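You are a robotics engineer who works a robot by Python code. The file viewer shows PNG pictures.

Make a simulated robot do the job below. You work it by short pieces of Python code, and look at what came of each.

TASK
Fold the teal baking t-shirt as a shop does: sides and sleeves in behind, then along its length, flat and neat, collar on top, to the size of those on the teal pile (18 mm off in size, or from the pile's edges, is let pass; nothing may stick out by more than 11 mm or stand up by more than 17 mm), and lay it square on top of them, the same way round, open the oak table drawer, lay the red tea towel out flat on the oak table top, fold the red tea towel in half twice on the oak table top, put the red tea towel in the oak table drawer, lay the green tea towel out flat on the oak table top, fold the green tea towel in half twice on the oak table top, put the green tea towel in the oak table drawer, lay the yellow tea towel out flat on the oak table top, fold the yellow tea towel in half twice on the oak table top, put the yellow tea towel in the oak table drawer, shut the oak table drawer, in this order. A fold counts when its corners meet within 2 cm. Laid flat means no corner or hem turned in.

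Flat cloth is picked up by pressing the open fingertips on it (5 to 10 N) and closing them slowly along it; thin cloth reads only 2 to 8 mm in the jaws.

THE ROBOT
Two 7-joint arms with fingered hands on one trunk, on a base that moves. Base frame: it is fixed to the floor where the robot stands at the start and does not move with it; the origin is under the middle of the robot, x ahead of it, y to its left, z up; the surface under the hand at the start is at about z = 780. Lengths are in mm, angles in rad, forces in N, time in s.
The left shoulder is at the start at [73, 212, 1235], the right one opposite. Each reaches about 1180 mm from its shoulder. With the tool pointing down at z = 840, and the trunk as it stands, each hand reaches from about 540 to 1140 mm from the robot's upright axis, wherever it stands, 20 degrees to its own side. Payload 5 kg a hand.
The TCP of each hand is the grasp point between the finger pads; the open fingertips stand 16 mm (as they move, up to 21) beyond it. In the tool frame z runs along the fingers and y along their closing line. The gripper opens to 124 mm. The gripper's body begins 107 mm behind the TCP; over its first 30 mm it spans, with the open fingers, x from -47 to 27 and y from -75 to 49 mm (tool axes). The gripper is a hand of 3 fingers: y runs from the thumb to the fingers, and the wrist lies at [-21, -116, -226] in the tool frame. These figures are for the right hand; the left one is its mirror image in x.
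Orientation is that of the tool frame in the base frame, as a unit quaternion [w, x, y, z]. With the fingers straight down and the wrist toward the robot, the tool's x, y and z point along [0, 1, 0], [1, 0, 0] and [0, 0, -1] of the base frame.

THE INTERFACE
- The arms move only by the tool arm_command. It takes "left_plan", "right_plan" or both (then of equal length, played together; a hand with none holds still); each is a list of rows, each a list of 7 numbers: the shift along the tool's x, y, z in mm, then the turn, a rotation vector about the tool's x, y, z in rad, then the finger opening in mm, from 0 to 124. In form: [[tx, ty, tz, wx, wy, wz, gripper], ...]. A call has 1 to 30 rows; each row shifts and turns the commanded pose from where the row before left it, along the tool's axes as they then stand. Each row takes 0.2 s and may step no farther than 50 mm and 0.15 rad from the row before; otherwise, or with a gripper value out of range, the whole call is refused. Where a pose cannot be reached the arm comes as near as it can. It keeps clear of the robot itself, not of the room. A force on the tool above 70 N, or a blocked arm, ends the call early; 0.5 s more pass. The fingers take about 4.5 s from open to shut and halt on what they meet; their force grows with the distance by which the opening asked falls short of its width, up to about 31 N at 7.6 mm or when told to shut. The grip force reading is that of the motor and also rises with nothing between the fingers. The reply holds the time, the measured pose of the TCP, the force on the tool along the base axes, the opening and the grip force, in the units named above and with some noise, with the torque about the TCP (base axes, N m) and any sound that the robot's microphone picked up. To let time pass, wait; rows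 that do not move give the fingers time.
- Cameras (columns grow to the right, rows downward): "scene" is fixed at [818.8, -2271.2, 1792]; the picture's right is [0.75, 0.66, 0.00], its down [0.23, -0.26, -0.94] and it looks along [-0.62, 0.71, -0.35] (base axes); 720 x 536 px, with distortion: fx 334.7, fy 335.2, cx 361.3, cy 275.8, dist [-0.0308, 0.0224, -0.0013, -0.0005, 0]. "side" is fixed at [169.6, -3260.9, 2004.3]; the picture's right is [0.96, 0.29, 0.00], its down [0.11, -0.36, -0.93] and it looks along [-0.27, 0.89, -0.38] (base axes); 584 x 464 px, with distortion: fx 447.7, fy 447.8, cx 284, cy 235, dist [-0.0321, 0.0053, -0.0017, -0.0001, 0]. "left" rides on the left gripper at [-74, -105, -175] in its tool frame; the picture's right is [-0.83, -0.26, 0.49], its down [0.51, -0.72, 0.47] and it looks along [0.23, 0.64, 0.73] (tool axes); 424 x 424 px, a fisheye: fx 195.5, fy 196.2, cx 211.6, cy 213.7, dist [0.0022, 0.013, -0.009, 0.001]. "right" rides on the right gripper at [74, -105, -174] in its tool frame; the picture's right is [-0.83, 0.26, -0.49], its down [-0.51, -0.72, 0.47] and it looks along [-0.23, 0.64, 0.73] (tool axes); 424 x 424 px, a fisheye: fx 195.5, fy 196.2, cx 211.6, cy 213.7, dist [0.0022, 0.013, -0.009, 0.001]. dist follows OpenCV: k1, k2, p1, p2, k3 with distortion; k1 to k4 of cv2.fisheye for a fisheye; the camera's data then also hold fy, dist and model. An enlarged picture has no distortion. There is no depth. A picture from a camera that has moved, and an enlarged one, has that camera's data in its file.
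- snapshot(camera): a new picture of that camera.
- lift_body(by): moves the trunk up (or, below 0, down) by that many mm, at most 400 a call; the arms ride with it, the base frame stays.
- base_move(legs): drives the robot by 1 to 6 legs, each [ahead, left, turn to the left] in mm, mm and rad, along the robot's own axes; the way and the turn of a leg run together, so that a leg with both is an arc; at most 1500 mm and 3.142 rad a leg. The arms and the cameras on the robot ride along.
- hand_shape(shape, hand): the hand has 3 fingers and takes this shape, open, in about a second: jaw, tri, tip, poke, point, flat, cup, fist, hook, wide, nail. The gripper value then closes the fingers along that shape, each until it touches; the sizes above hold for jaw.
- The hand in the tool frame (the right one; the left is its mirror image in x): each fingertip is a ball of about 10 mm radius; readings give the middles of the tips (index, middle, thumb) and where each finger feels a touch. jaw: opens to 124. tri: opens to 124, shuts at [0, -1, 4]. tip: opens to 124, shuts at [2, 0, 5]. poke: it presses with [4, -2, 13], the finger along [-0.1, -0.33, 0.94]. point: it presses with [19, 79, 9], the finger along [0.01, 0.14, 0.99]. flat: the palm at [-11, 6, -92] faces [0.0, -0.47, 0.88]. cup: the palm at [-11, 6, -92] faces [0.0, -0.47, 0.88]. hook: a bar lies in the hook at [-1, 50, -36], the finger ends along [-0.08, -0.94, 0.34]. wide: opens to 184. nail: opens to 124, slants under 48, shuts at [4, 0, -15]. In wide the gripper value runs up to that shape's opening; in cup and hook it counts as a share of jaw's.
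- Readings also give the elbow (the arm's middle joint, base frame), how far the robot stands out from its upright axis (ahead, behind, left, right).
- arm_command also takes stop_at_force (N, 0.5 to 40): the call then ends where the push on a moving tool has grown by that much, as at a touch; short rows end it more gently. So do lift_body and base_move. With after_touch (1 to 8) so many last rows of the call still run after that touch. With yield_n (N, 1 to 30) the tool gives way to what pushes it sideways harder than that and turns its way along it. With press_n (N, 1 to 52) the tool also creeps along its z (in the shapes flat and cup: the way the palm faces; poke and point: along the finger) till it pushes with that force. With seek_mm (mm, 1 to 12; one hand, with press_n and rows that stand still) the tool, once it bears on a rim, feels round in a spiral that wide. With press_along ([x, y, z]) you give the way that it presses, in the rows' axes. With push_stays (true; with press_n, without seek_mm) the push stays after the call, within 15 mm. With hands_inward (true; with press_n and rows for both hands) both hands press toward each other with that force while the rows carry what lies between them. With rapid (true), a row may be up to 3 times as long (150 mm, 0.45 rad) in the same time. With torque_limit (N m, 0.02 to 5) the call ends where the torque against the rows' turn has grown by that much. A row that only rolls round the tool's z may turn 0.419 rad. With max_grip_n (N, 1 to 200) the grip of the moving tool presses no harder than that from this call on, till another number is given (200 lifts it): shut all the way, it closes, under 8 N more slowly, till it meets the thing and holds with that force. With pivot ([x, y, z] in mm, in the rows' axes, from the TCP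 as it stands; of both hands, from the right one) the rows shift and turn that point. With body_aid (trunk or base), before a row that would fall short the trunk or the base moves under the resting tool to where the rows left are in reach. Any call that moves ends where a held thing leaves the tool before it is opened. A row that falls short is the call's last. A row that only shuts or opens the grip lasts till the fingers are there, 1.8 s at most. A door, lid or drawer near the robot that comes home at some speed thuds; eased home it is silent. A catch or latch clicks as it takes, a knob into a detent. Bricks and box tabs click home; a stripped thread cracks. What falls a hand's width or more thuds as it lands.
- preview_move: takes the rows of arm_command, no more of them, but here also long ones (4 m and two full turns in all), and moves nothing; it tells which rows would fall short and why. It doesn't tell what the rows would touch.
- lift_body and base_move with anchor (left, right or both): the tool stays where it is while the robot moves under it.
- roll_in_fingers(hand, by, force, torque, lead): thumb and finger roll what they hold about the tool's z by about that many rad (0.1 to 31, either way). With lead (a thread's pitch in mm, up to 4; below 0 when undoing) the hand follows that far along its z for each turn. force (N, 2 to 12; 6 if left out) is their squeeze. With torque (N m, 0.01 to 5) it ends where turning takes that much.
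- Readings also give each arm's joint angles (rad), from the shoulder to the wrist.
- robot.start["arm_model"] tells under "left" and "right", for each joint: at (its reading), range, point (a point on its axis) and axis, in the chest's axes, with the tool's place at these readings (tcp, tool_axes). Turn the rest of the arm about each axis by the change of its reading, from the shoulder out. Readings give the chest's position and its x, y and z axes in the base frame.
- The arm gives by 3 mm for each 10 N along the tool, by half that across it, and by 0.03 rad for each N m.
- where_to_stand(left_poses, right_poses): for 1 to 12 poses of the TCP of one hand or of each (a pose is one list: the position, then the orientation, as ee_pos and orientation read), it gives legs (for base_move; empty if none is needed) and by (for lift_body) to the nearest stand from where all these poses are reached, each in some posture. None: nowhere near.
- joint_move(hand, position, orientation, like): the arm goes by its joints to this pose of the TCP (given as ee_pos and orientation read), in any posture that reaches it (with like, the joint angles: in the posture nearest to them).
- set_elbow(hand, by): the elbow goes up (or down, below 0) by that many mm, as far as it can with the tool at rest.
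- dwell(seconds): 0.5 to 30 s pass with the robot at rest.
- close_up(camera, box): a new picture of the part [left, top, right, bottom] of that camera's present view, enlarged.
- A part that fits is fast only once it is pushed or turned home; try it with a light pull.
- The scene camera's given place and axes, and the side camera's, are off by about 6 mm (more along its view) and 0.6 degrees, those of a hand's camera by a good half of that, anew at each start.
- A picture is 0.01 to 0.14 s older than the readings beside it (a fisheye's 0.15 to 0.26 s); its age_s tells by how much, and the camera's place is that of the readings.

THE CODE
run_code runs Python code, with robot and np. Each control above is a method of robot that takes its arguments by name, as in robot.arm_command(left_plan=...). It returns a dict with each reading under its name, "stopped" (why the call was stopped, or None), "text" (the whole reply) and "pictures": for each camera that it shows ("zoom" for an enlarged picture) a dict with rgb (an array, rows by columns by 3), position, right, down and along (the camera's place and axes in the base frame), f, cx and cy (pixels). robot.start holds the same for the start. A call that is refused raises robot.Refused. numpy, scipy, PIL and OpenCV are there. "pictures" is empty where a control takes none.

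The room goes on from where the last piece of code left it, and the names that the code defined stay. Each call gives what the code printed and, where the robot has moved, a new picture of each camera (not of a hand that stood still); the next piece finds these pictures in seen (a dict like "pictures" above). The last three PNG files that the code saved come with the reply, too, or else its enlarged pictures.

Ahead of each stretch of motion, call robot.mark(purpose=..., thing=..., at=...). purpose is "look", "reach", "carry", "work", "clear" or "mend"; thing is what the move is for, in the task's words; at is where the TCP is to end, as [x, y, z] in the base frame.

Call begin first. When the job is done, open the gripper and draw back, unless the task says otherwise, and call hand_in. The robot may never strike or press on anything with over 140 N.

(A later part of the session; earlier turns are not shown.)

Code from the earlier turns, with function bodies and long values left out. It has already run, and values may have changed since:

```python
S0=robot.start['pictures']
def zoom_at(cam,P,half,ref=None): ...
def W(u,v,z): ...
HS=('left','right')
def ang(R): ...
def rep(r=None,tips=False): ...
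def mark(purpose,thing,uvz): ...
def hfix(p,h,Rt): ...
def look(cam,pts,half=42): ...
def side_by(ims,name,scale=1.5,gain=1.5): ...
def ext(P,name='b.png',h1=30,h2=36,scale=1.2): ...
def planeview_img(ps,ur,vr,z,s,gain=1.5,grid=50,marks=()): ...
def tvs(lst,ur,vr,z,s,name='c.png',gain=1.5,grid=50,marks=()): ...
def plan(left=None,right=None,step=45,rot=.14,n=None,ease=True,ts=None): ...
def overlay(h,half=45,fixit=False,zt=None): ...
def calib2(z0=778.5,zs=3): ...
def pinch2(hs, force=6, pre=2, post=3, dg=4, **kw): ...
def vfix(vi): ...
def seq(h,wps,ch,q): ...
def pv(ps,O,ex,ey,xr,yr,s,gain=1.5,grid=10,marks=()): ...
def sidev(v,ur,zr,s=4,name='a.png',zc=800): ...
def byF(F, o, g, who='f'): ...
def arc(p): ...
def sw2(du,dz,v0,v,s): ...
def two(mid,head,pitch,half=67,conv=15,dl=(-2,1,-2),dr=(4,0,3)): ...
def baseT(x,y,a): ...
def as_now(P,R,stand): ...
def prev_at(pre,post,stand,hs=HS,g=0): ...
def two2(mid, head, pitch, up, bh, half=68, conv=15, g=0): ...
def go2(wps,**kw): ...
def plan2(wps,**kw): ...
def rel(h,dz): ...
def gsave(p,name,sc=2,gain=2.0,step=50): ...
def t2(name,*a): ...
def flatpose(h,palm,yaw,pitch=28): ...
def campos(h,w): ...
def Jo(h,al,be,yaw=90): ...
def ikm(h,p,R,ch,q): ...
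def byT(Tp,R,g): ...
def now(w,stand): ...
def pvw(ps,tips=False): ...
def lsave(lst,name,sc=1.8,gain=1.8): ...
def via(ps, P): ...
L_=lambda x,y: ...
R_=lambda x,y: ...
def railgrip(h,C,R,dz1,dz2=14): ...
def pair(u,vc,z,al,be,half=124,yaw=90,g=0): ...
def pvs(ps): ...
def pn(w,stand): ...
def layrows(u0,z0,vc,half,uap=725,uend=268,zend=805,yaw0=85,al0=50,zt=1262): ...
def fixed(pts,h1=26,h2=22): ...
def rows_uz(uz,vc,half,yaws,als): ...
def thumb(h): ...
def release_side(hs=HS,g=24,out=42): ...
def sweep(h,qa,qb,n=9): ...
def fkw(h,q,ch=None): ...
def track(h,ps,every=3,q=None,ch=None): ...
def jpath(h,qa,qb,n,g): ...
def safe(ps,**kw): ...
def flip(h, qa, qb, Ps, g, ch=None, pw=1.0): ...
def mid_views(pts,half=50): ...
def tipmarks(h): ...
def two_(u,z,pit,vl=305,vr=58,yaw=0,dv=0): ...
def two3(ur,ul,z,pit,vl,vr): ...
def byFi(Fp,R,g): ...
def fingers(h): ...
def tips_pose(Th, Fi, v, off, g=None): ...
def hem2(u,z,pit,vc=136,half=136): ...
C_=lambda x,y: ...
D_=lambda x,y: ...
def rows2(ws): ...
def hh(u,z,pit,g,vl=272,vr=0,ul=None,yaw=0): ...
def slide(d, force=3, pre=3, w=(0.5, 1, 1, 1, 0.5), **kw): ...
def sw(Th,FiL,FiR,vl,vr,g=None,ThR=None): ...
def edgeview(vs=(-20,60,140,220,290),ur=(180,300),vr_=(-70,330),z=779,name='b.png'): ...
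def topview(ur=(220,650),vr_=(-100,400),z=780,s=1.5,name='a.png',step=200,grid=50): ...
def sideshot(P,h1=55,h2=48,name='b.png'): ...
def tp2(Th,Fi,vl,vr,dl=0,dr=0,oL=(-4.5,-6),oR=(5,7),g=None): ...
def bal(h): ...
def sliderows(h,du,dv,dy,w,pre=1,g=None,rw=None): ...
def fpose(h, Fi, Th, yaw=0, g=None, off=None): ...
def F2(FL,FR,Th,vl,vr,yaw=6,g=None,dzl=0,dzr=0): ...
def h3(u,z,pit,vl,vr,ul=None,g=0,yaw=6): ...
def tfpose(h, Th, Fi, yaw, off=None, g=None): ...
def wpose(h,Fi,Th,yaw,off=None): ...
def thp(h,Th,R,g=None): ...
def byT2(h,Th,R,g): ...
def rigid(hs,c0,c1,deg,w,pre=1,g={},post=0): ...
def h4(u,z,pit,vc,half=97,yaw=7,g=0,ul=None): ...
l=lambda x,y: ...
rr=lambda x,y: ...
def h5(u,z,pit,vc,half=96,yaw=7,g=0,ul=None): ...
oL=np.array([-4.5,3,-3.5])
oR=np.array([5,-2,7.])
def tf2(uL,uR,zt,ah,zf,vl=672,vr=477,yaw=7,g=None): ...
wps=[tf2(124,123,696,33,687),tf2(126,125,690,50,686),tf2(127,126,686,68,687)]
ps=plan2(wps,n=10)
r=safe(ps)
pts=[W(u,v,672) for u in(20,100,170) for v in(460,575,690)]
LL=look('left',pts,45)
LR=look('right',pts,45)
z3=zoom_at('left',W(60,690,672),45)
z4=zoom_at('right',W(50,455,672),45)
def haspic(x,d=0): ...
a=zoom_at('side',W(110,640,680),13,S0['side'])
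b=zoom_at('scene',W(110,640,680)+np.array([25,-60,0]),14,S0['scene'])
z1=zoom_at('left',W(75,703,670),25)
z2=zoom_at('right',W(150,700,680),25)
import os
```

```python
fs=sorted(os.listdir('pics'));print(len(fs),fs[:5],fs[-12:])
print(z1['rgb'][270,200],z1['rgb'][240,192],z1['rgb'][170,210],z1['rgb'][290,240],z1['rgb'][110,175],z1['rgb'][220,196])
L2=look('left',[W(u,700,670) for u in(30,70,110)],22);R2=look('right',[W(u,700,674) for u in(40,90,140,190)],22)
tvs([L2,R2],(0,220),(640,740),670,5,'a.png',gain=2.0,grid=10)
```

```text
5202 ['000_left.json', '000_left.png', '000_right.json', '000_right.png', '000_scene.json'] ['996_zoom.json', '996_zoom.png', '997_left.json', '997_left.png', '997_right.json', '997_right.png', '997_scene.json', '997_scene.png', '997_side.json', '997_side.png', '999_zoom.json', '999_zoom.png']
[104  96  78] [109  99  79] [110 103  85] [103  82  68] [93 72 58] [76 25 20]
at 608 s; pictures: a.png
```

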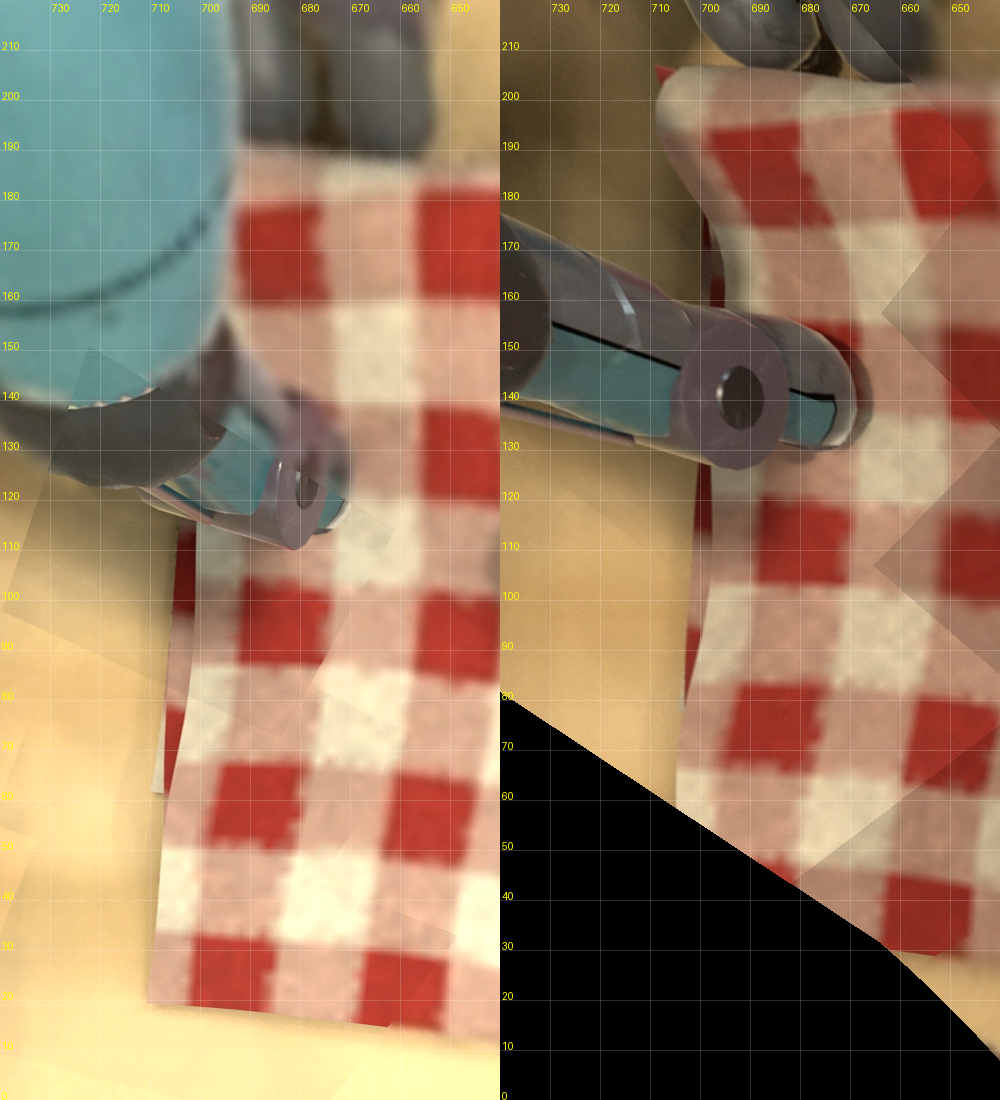

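```python
def tf3(uL,uR,zt,aL,aR,zf,vl=672,vr=477,yaw=7,g=None): return dict(left=tfpose('left',(uL,vl,zt),(aL,zf),-yaw,oL,g),right=tfpose('right',(uR,vr,zt),(aR,zf),yaw,oR,g))
wps=[tf3(136,125,688,60,66,682),tf3(140,124,683,52,56,679)]
for w in wps: print({h:(np.round(w[h][0]),ang(w[h][1]).round(),round(w[h][2])) for h in w})
ps=plan2(wps,n=6)
mark('mend','red tea towel',wps[-1]['left'][0])
r=safe(ps);rep(r,True)
side_by([robot.snapshot(camera='left')['pictures']['left'],robot.snapshot(camera='right')['pictures']['right']],'c.png',2,2)
a=zoom_at('side',W(110,640,680),13,S0['side']);b=zoom_at('left',W(150,470,680),45);side_by([a,b],'a.png',1.5,1.7)
```

```text
{'left': (array([162., 671., 686.]), array([-7., -6.,  0.]), 40), 'right': (array([163., 479., 696.]), array([ 7., -5.,  0.]), 46)}
{'left': (array([162., 672., 682.]), array([-7., -4.,  0.]), 32), 'right': (array([157., 478., 692.]), array([ 7., -4.,  0.]), 36)}
6: every row is in reach
left [161.  672.  681.8] [-6.9 -4.3  0.1] open 29.8 gf 0.0 F [-1.6 -0.4 -0.4] q [ 1.57  0.64 -1.6   1.66  0.6  -1.02  1.18] dcmd [-0.7  0.2  0.1]
    tips [[-9.1, 24.5, 5.0], [14.7, 24.4, 4.6], [0.1, -24.9, 3.4]] [[183.8, 660.1, 675.0], [186.6, 683.8, 675.4], [136.1, 675.2, 680.3]]
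right [157.  478.8 692.9] [ 7.1 -3.8 -0.1] open 39.0 gf 9.6 F [ 0.5 -0.5  0.3] q [ 1.45  0.71 -1.43  1.72  0.57 -1.06  1.09] dcmd [-0.1  0.4  0.7]
    tips [[8.8, 28.0, 5.0], [-15.8, 29.4, 3.8], [0.4, -27.8, 2.9]] [[183.3, 491.0, 686.1], [187.8, 466.8, 687.2], [129.2, 475.8, 691.8]]
t: 609.3 | left_touch: [-, [16.6, 59.9, -72.2], -] | left joints allow a turn about the tool's z of: [3.491, -2.269] | right joints allow a turn about the tool's z of: [2.269, -3.491] | trunk travel left (down, up): [-431.0, 132.0] | robot x, y, heading: [-617.8, 554.9, 0.073] | stands out: [830.0, 260.0, 550.0, 580.0] | chest position: [-567.9, 554.4, 1246.0] | stops so far: 1
at 609 s; pictures: scene, right, left, side, c.png, a.png
```

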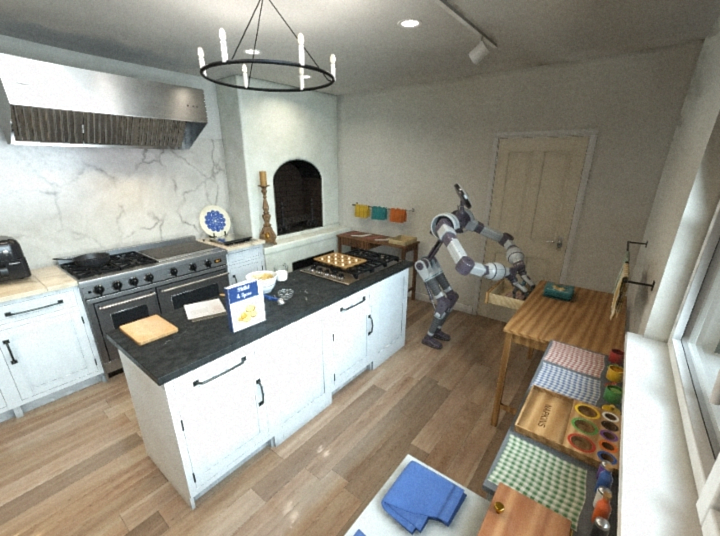

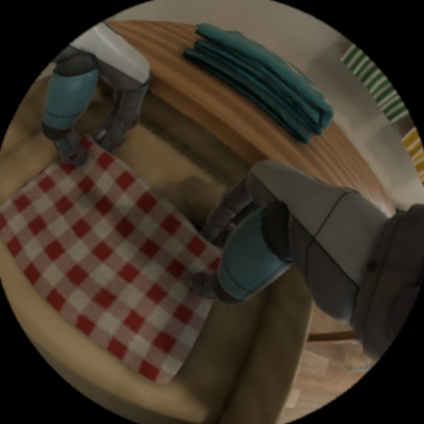

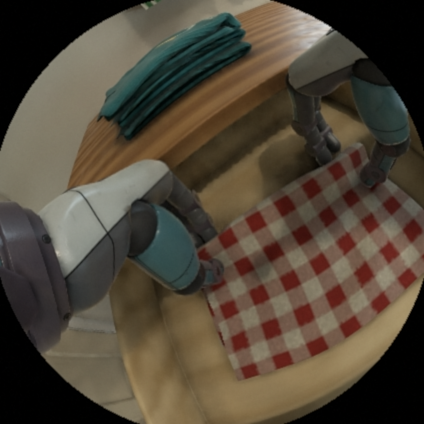

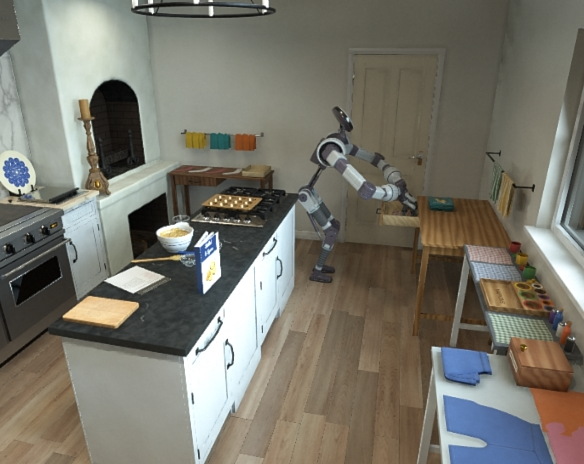

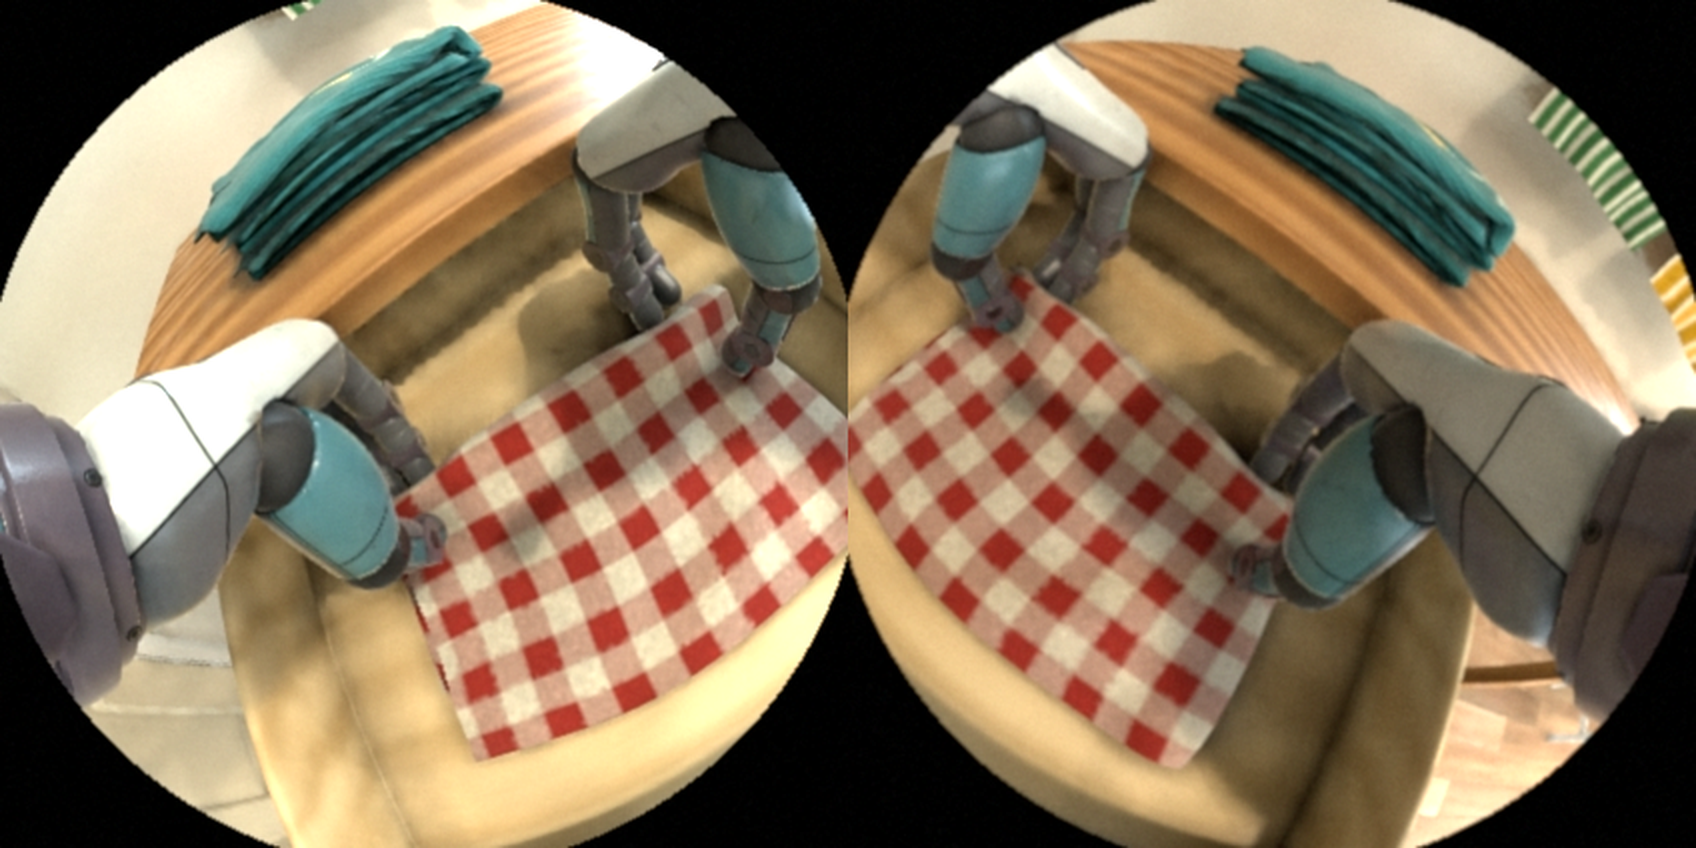

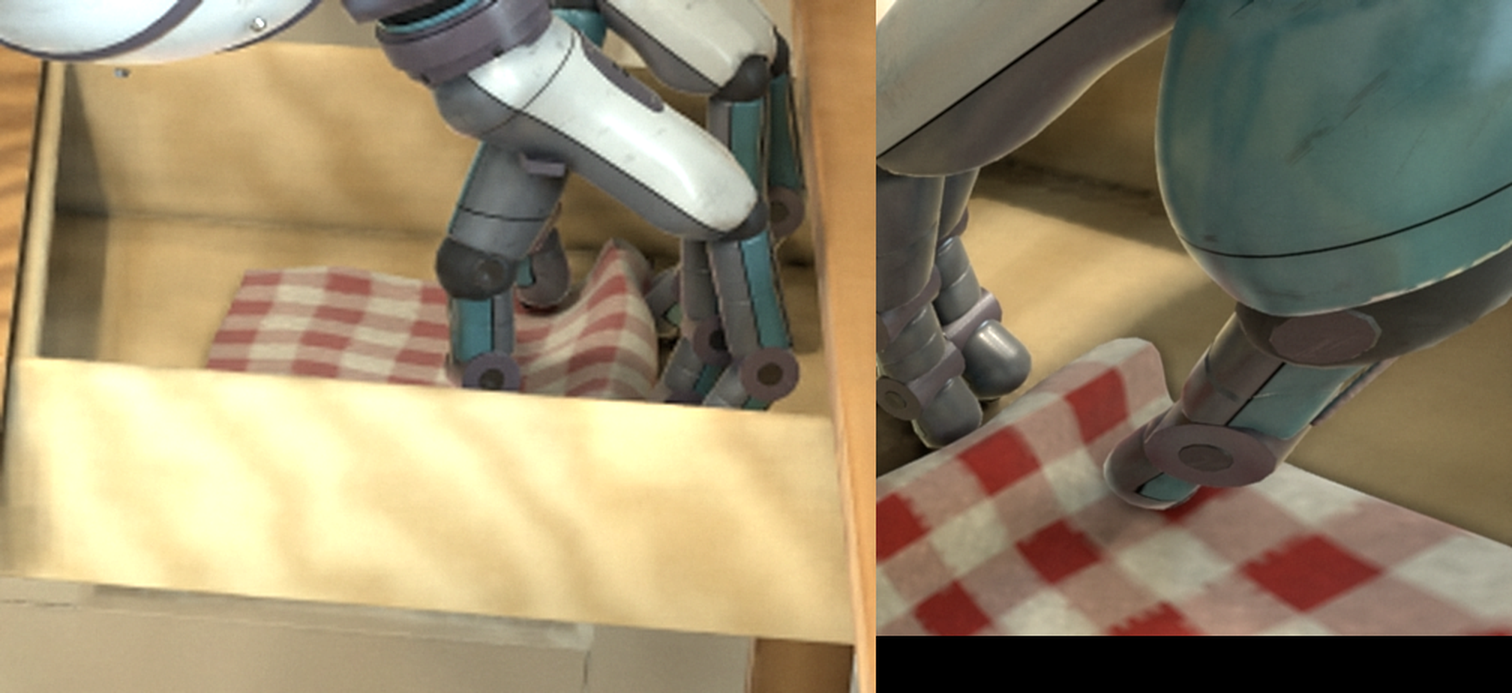

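```python
wps=[tf3(139,125,681.5,40,42,679),tf3(139,126,682,27,27,679.5),tf3(139,127,685,20,20,681.5,g=0)]
for w in wps: print({h:(np.round(w[h][0]),ang(w[h][1]).round(),round(w[h][2])) for h in w})
ps=plan2(wps,n=10)
for h in HS: ps[h]+= [ps[h][-1]]*3
r=safe(ps,max_grip_n=16);rep(r,True)
side_by([robot.snapshot(camera='left')['pictures']['left'],robot.snapshot(camera='right')['pictures']['right']],'c.png',2,2)
b=zoom_at('left',W(135,470,690),45);a=zoom_at('right',W(145,680,690),45);side_by([a,b],'a.png',1.8,2)
```

```text
{'left': (array([155., 673., 681.]), array([-7., -4.,  0.]), 20), 'right': (array([151., 478., 691.]), array([ 7., -3., -0.]), 22)}
{'left': (array([148., 673., 681.]), array([-7., -5., -0.]), 7), 'right': (array([145., 477., 692.]), array([ 7., -5.,  0.]), 7)}
{'left': (array([145., 674., 684.]), array([ -7., -10.,  -0.]), 0), 'right': (array([143., 476., 694.]), array([  7., -10.,   0.]), 0)}
13: every row is in reach
left [144.5 673.6 684.5] [-6.9 -9.6  0. ] open 5.0 gf 15.6 F [ 0.1 -0.5  0.2] q [ 1.58  0.64 -1.6   1.66  0.72 -1.06  1.12] dcmd [-0.6 -0.1  0.6]
    tips [[-7.5, 11.7, 3.9], [15.3, 10.9, 5.1], [-0.3, -9.9, 2.3]] [[154.4, 664.8, 678.7], [156.2, 687.6, 677.7], [134.4, 674.5, 683.9]]
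right [142.2 477.5 695.1] [ 7.2 -9.9  0.1] open 6.2 gf 15.6 F [ 0.2 -0.   0. ] q [ 1.48  0.71 -1.44  1.71  0.7  -1.11  1.03] dcmd [-0.5  1.2  0.7]
    tips [[7.6, 11.1, 3.6], [-15.0, 10.0, 3.6], [0.6, -10.9, 3.0]] [[151.4, 486.3, 689.7], [153.2, 463.8, 689.8], [130.9, 476.7, 694.0]]
t: 612.1 | left_mean force: [0.17, -0.63, 0.26] | right_mean force: [0.3, 0.08, 0.2] | left joints allow a turn about the tool's z of: [3.491, -2.269] | right joints allow a turn about the tool's z of: [2.269, -3.491] | trunk travel left (down, up): [-431.0, 132.0] | robot x, y, heading: [-618.0, 554.9, 0.073] | stands out: [810.0, 260.0, 550.0, 580.0] | chest position: [-567.9, 554.2, 1245.3] | stops so far: 1
at 613 s; pictures: scene, right, left, side, c.png, a.png
```

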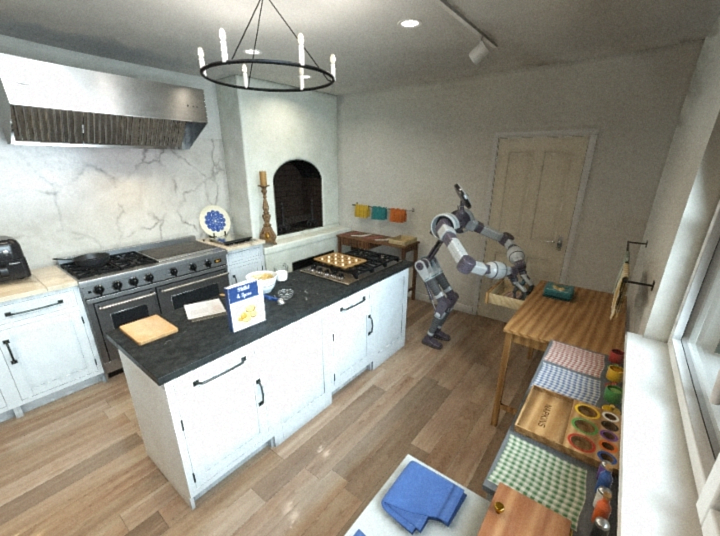

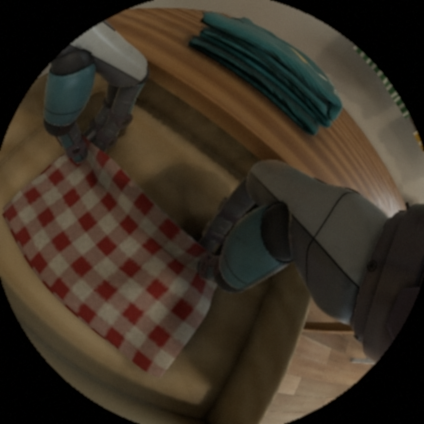

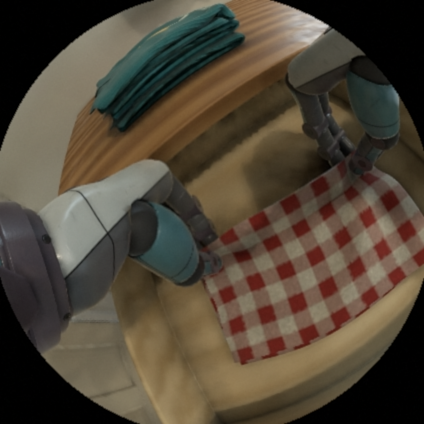

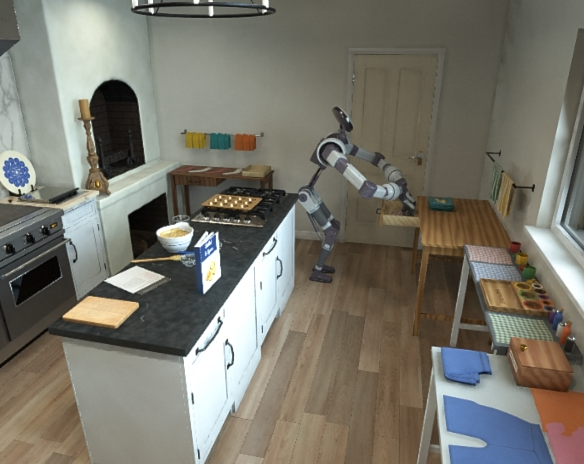

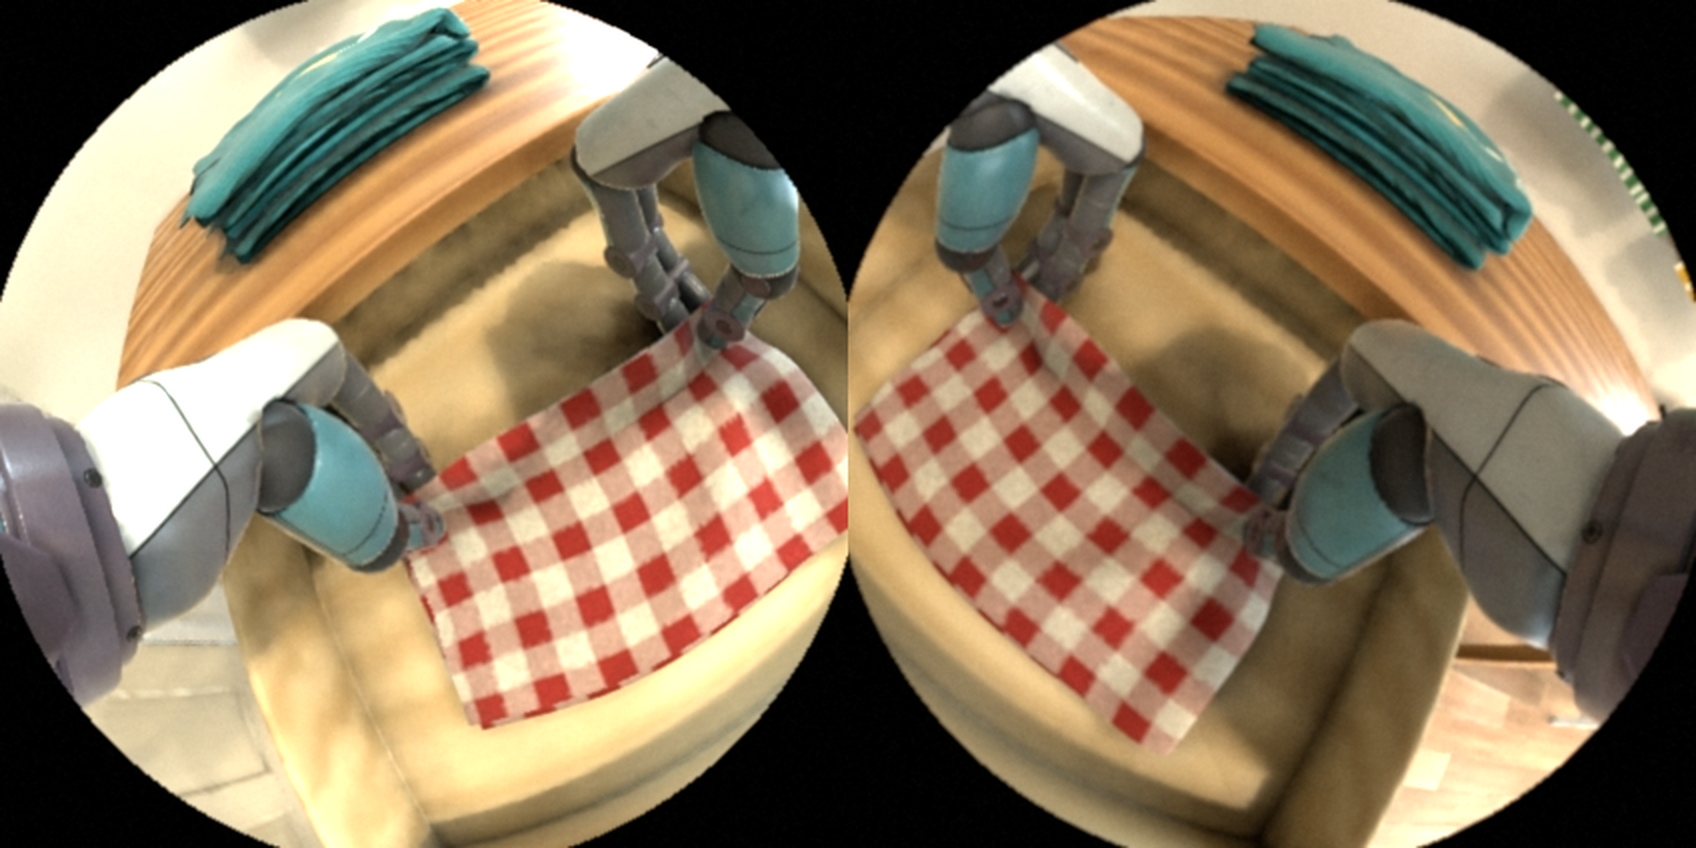

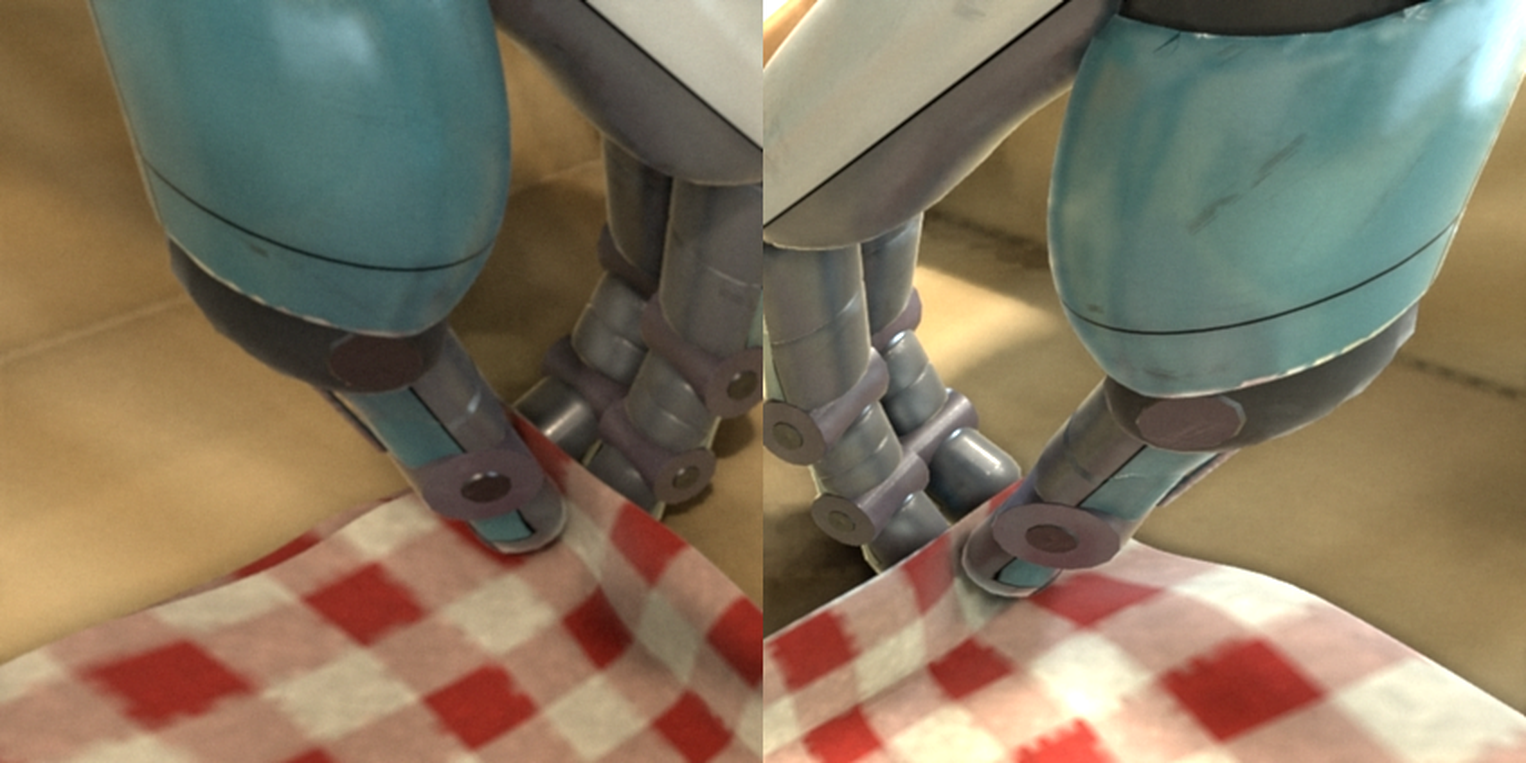

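```python
pts=[W(u,v,672) for u in(30,100) for v in(460,575,690)]
LL=look('left',pts,45);LR=look('right',pts,45)
tvs([LL,LR],(-20,200),(420,730),672,2.7,'a.png',gain=2.1,grid=20)
z1=zoom_at('left',W(55,700,670),35);z4=zoom_at('right',W(35,460,672),40)
lsave([z1,z4],'b.png',2,2.2)
a=zoom_at('side',W(90,640,680),13,S0['side']);b=zoom_at('scene',W(90,640,680)+np.array([25,-60,0]),14,S0['scene'])
side_by([a,b],'c.png',1.3,1.5)
```

```text
at 613 s; pictures: a.png, b.png, c.png
```

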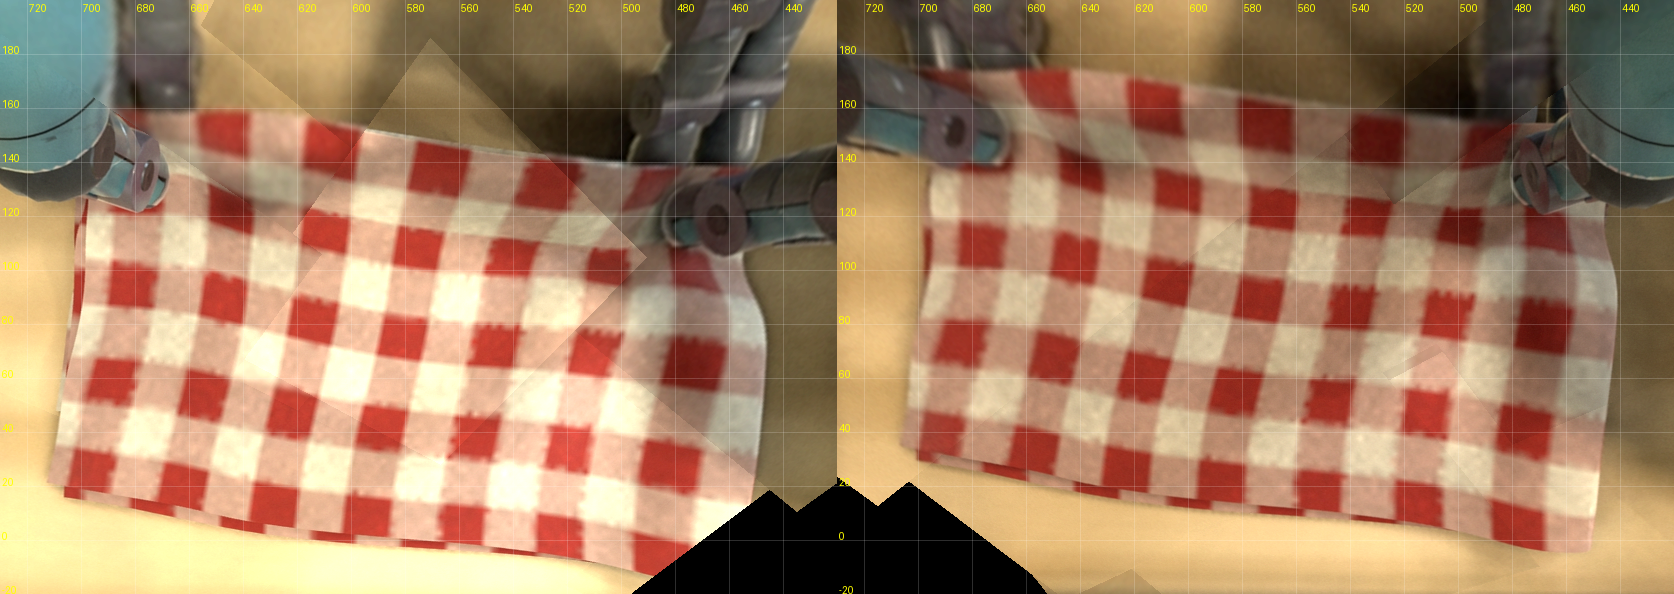

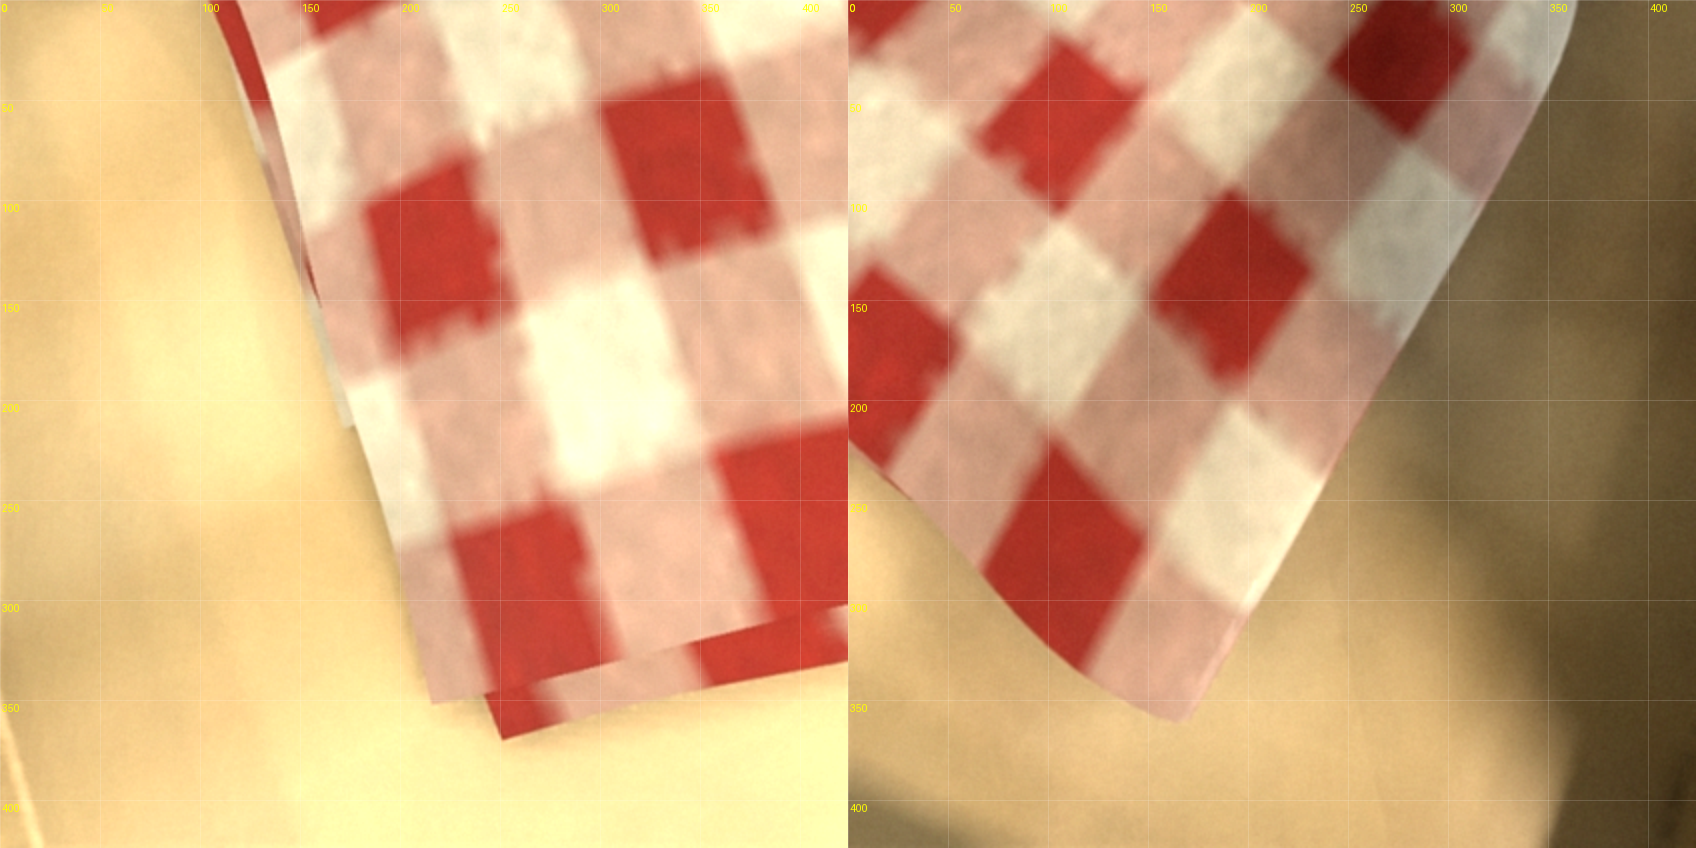

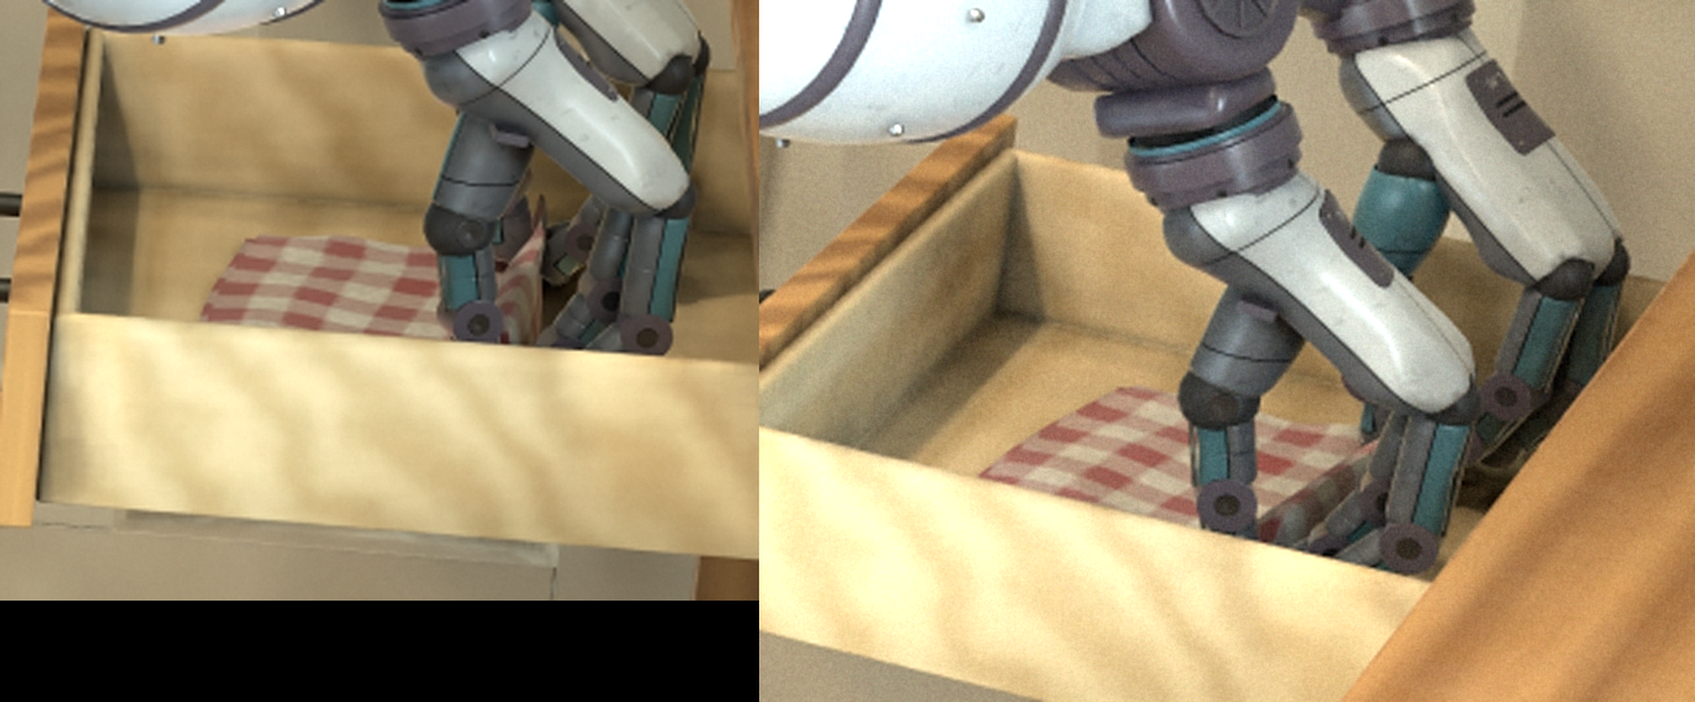

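```python
def h6(u,z,pit,vc=575,half=97,yaw=7,g=0,du=0): return dict(left=((u+du-4.5,vc+half+2,z-3.5),(-yaw,pit,0),g),right=((u-du+5,vc-half-1,z+7),(yaw,pit,0),g))
wps=[h6(140,720,-10,du=4),h6(122,790,-5,du=2),h6(125,862,0)]
ps=plan2(wps,n=9)
for h in HS: track(h,ps[h],4)
mark('mend','red tea towel',wps[-1]['left'][0])
r=safe(ps);rep(r)
a=zoom_at('side',W(120,520,790),16,S0['side']);b=zoom_at('scene',W(120,520,790)+np.array([25,-60,0]),19,S0['scene'])
side_by([a,b],'a.png',1.3,1.5)
side_by([robot.snapshot(camera='left')['pictures']['left'],robot.snapshot(camera='right')['pictures']['right']],'c.png',2,2)
```

```text
    l [123. 674. 763.] [-7. -7. -0.] [ 1.63  0.71 -1.54  1.85  0.71 -1.17  1.16] 0 [-170. 1090. 1080.]
    l [120. 674. 850.] [-7. -1. -0.] [ 1.69  0.77 -1.49  2.    0.68 -1.25  1.2 ] 0 [-180. 1110. 1110.]
    l [121. 674. 858.] [-7. -0.  0.] [ 1.69  0.77 -1.48  2.01  0.68 -1.26  1.2 ] 0 [-180. 1110. 1110.]
    r [129. 477. 774.] [ 7. -7.  0.] [ 1.54  0.77 -1.4   1.87  0.7  -1.21  1.08] 0 [-190.   70. 1060.]
    r [128. 477. 861.] [ 7. -1.  0.] [ 1.6   0.82 -1.35  2.    0.69 -1.28  1.11] 0 [-190.   50. 1090.]
    r [130. 477. 869.] [ 7. -0.  0.] [ 1.61  0.83 -1.35  2.01  0.69 -1.28  1.11] 0 [-190.   50. 1090.]
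9: every row is in reach
left [119.7 673.8 858.7] [-7.1 -0.   0. ] open 5.0 gf 15.9 F [ 0.1 -0.9 -1.1] q [ 1.73  0.78 -1.53  2.01  0.69 -1.24  1.23] dcmd [-0.8 -0.2  0.2]
right [128.8 477.6 870.3] [ 6.9  0.1 -0.2] open 5.8 gf 16.1 F [ 1.6 -0.5 -1.6] q [ 1.62  0.83 -1.36  2.02  0.69 -1.29  1.12] dcmd [-1.2  0.6  1.3]
t: 615.6 | left joints allow a turn about the tool's z of: [3.84, -1.92] | right joints allow a turn about the tool's z of: [1.92, -3.84] | trunk travel left (down, up): [-431.0, 132.0] | robot x, y, heading: [-618.0, 554.9, 0.073] | stands out: [780.0, 260.0, 600.0, 620.0] | chest position: [-567.7, 554.2, 1245.1] | stops so far: 1
at 616 s; pictures: scene, right, left, side, a.png, c.png
```

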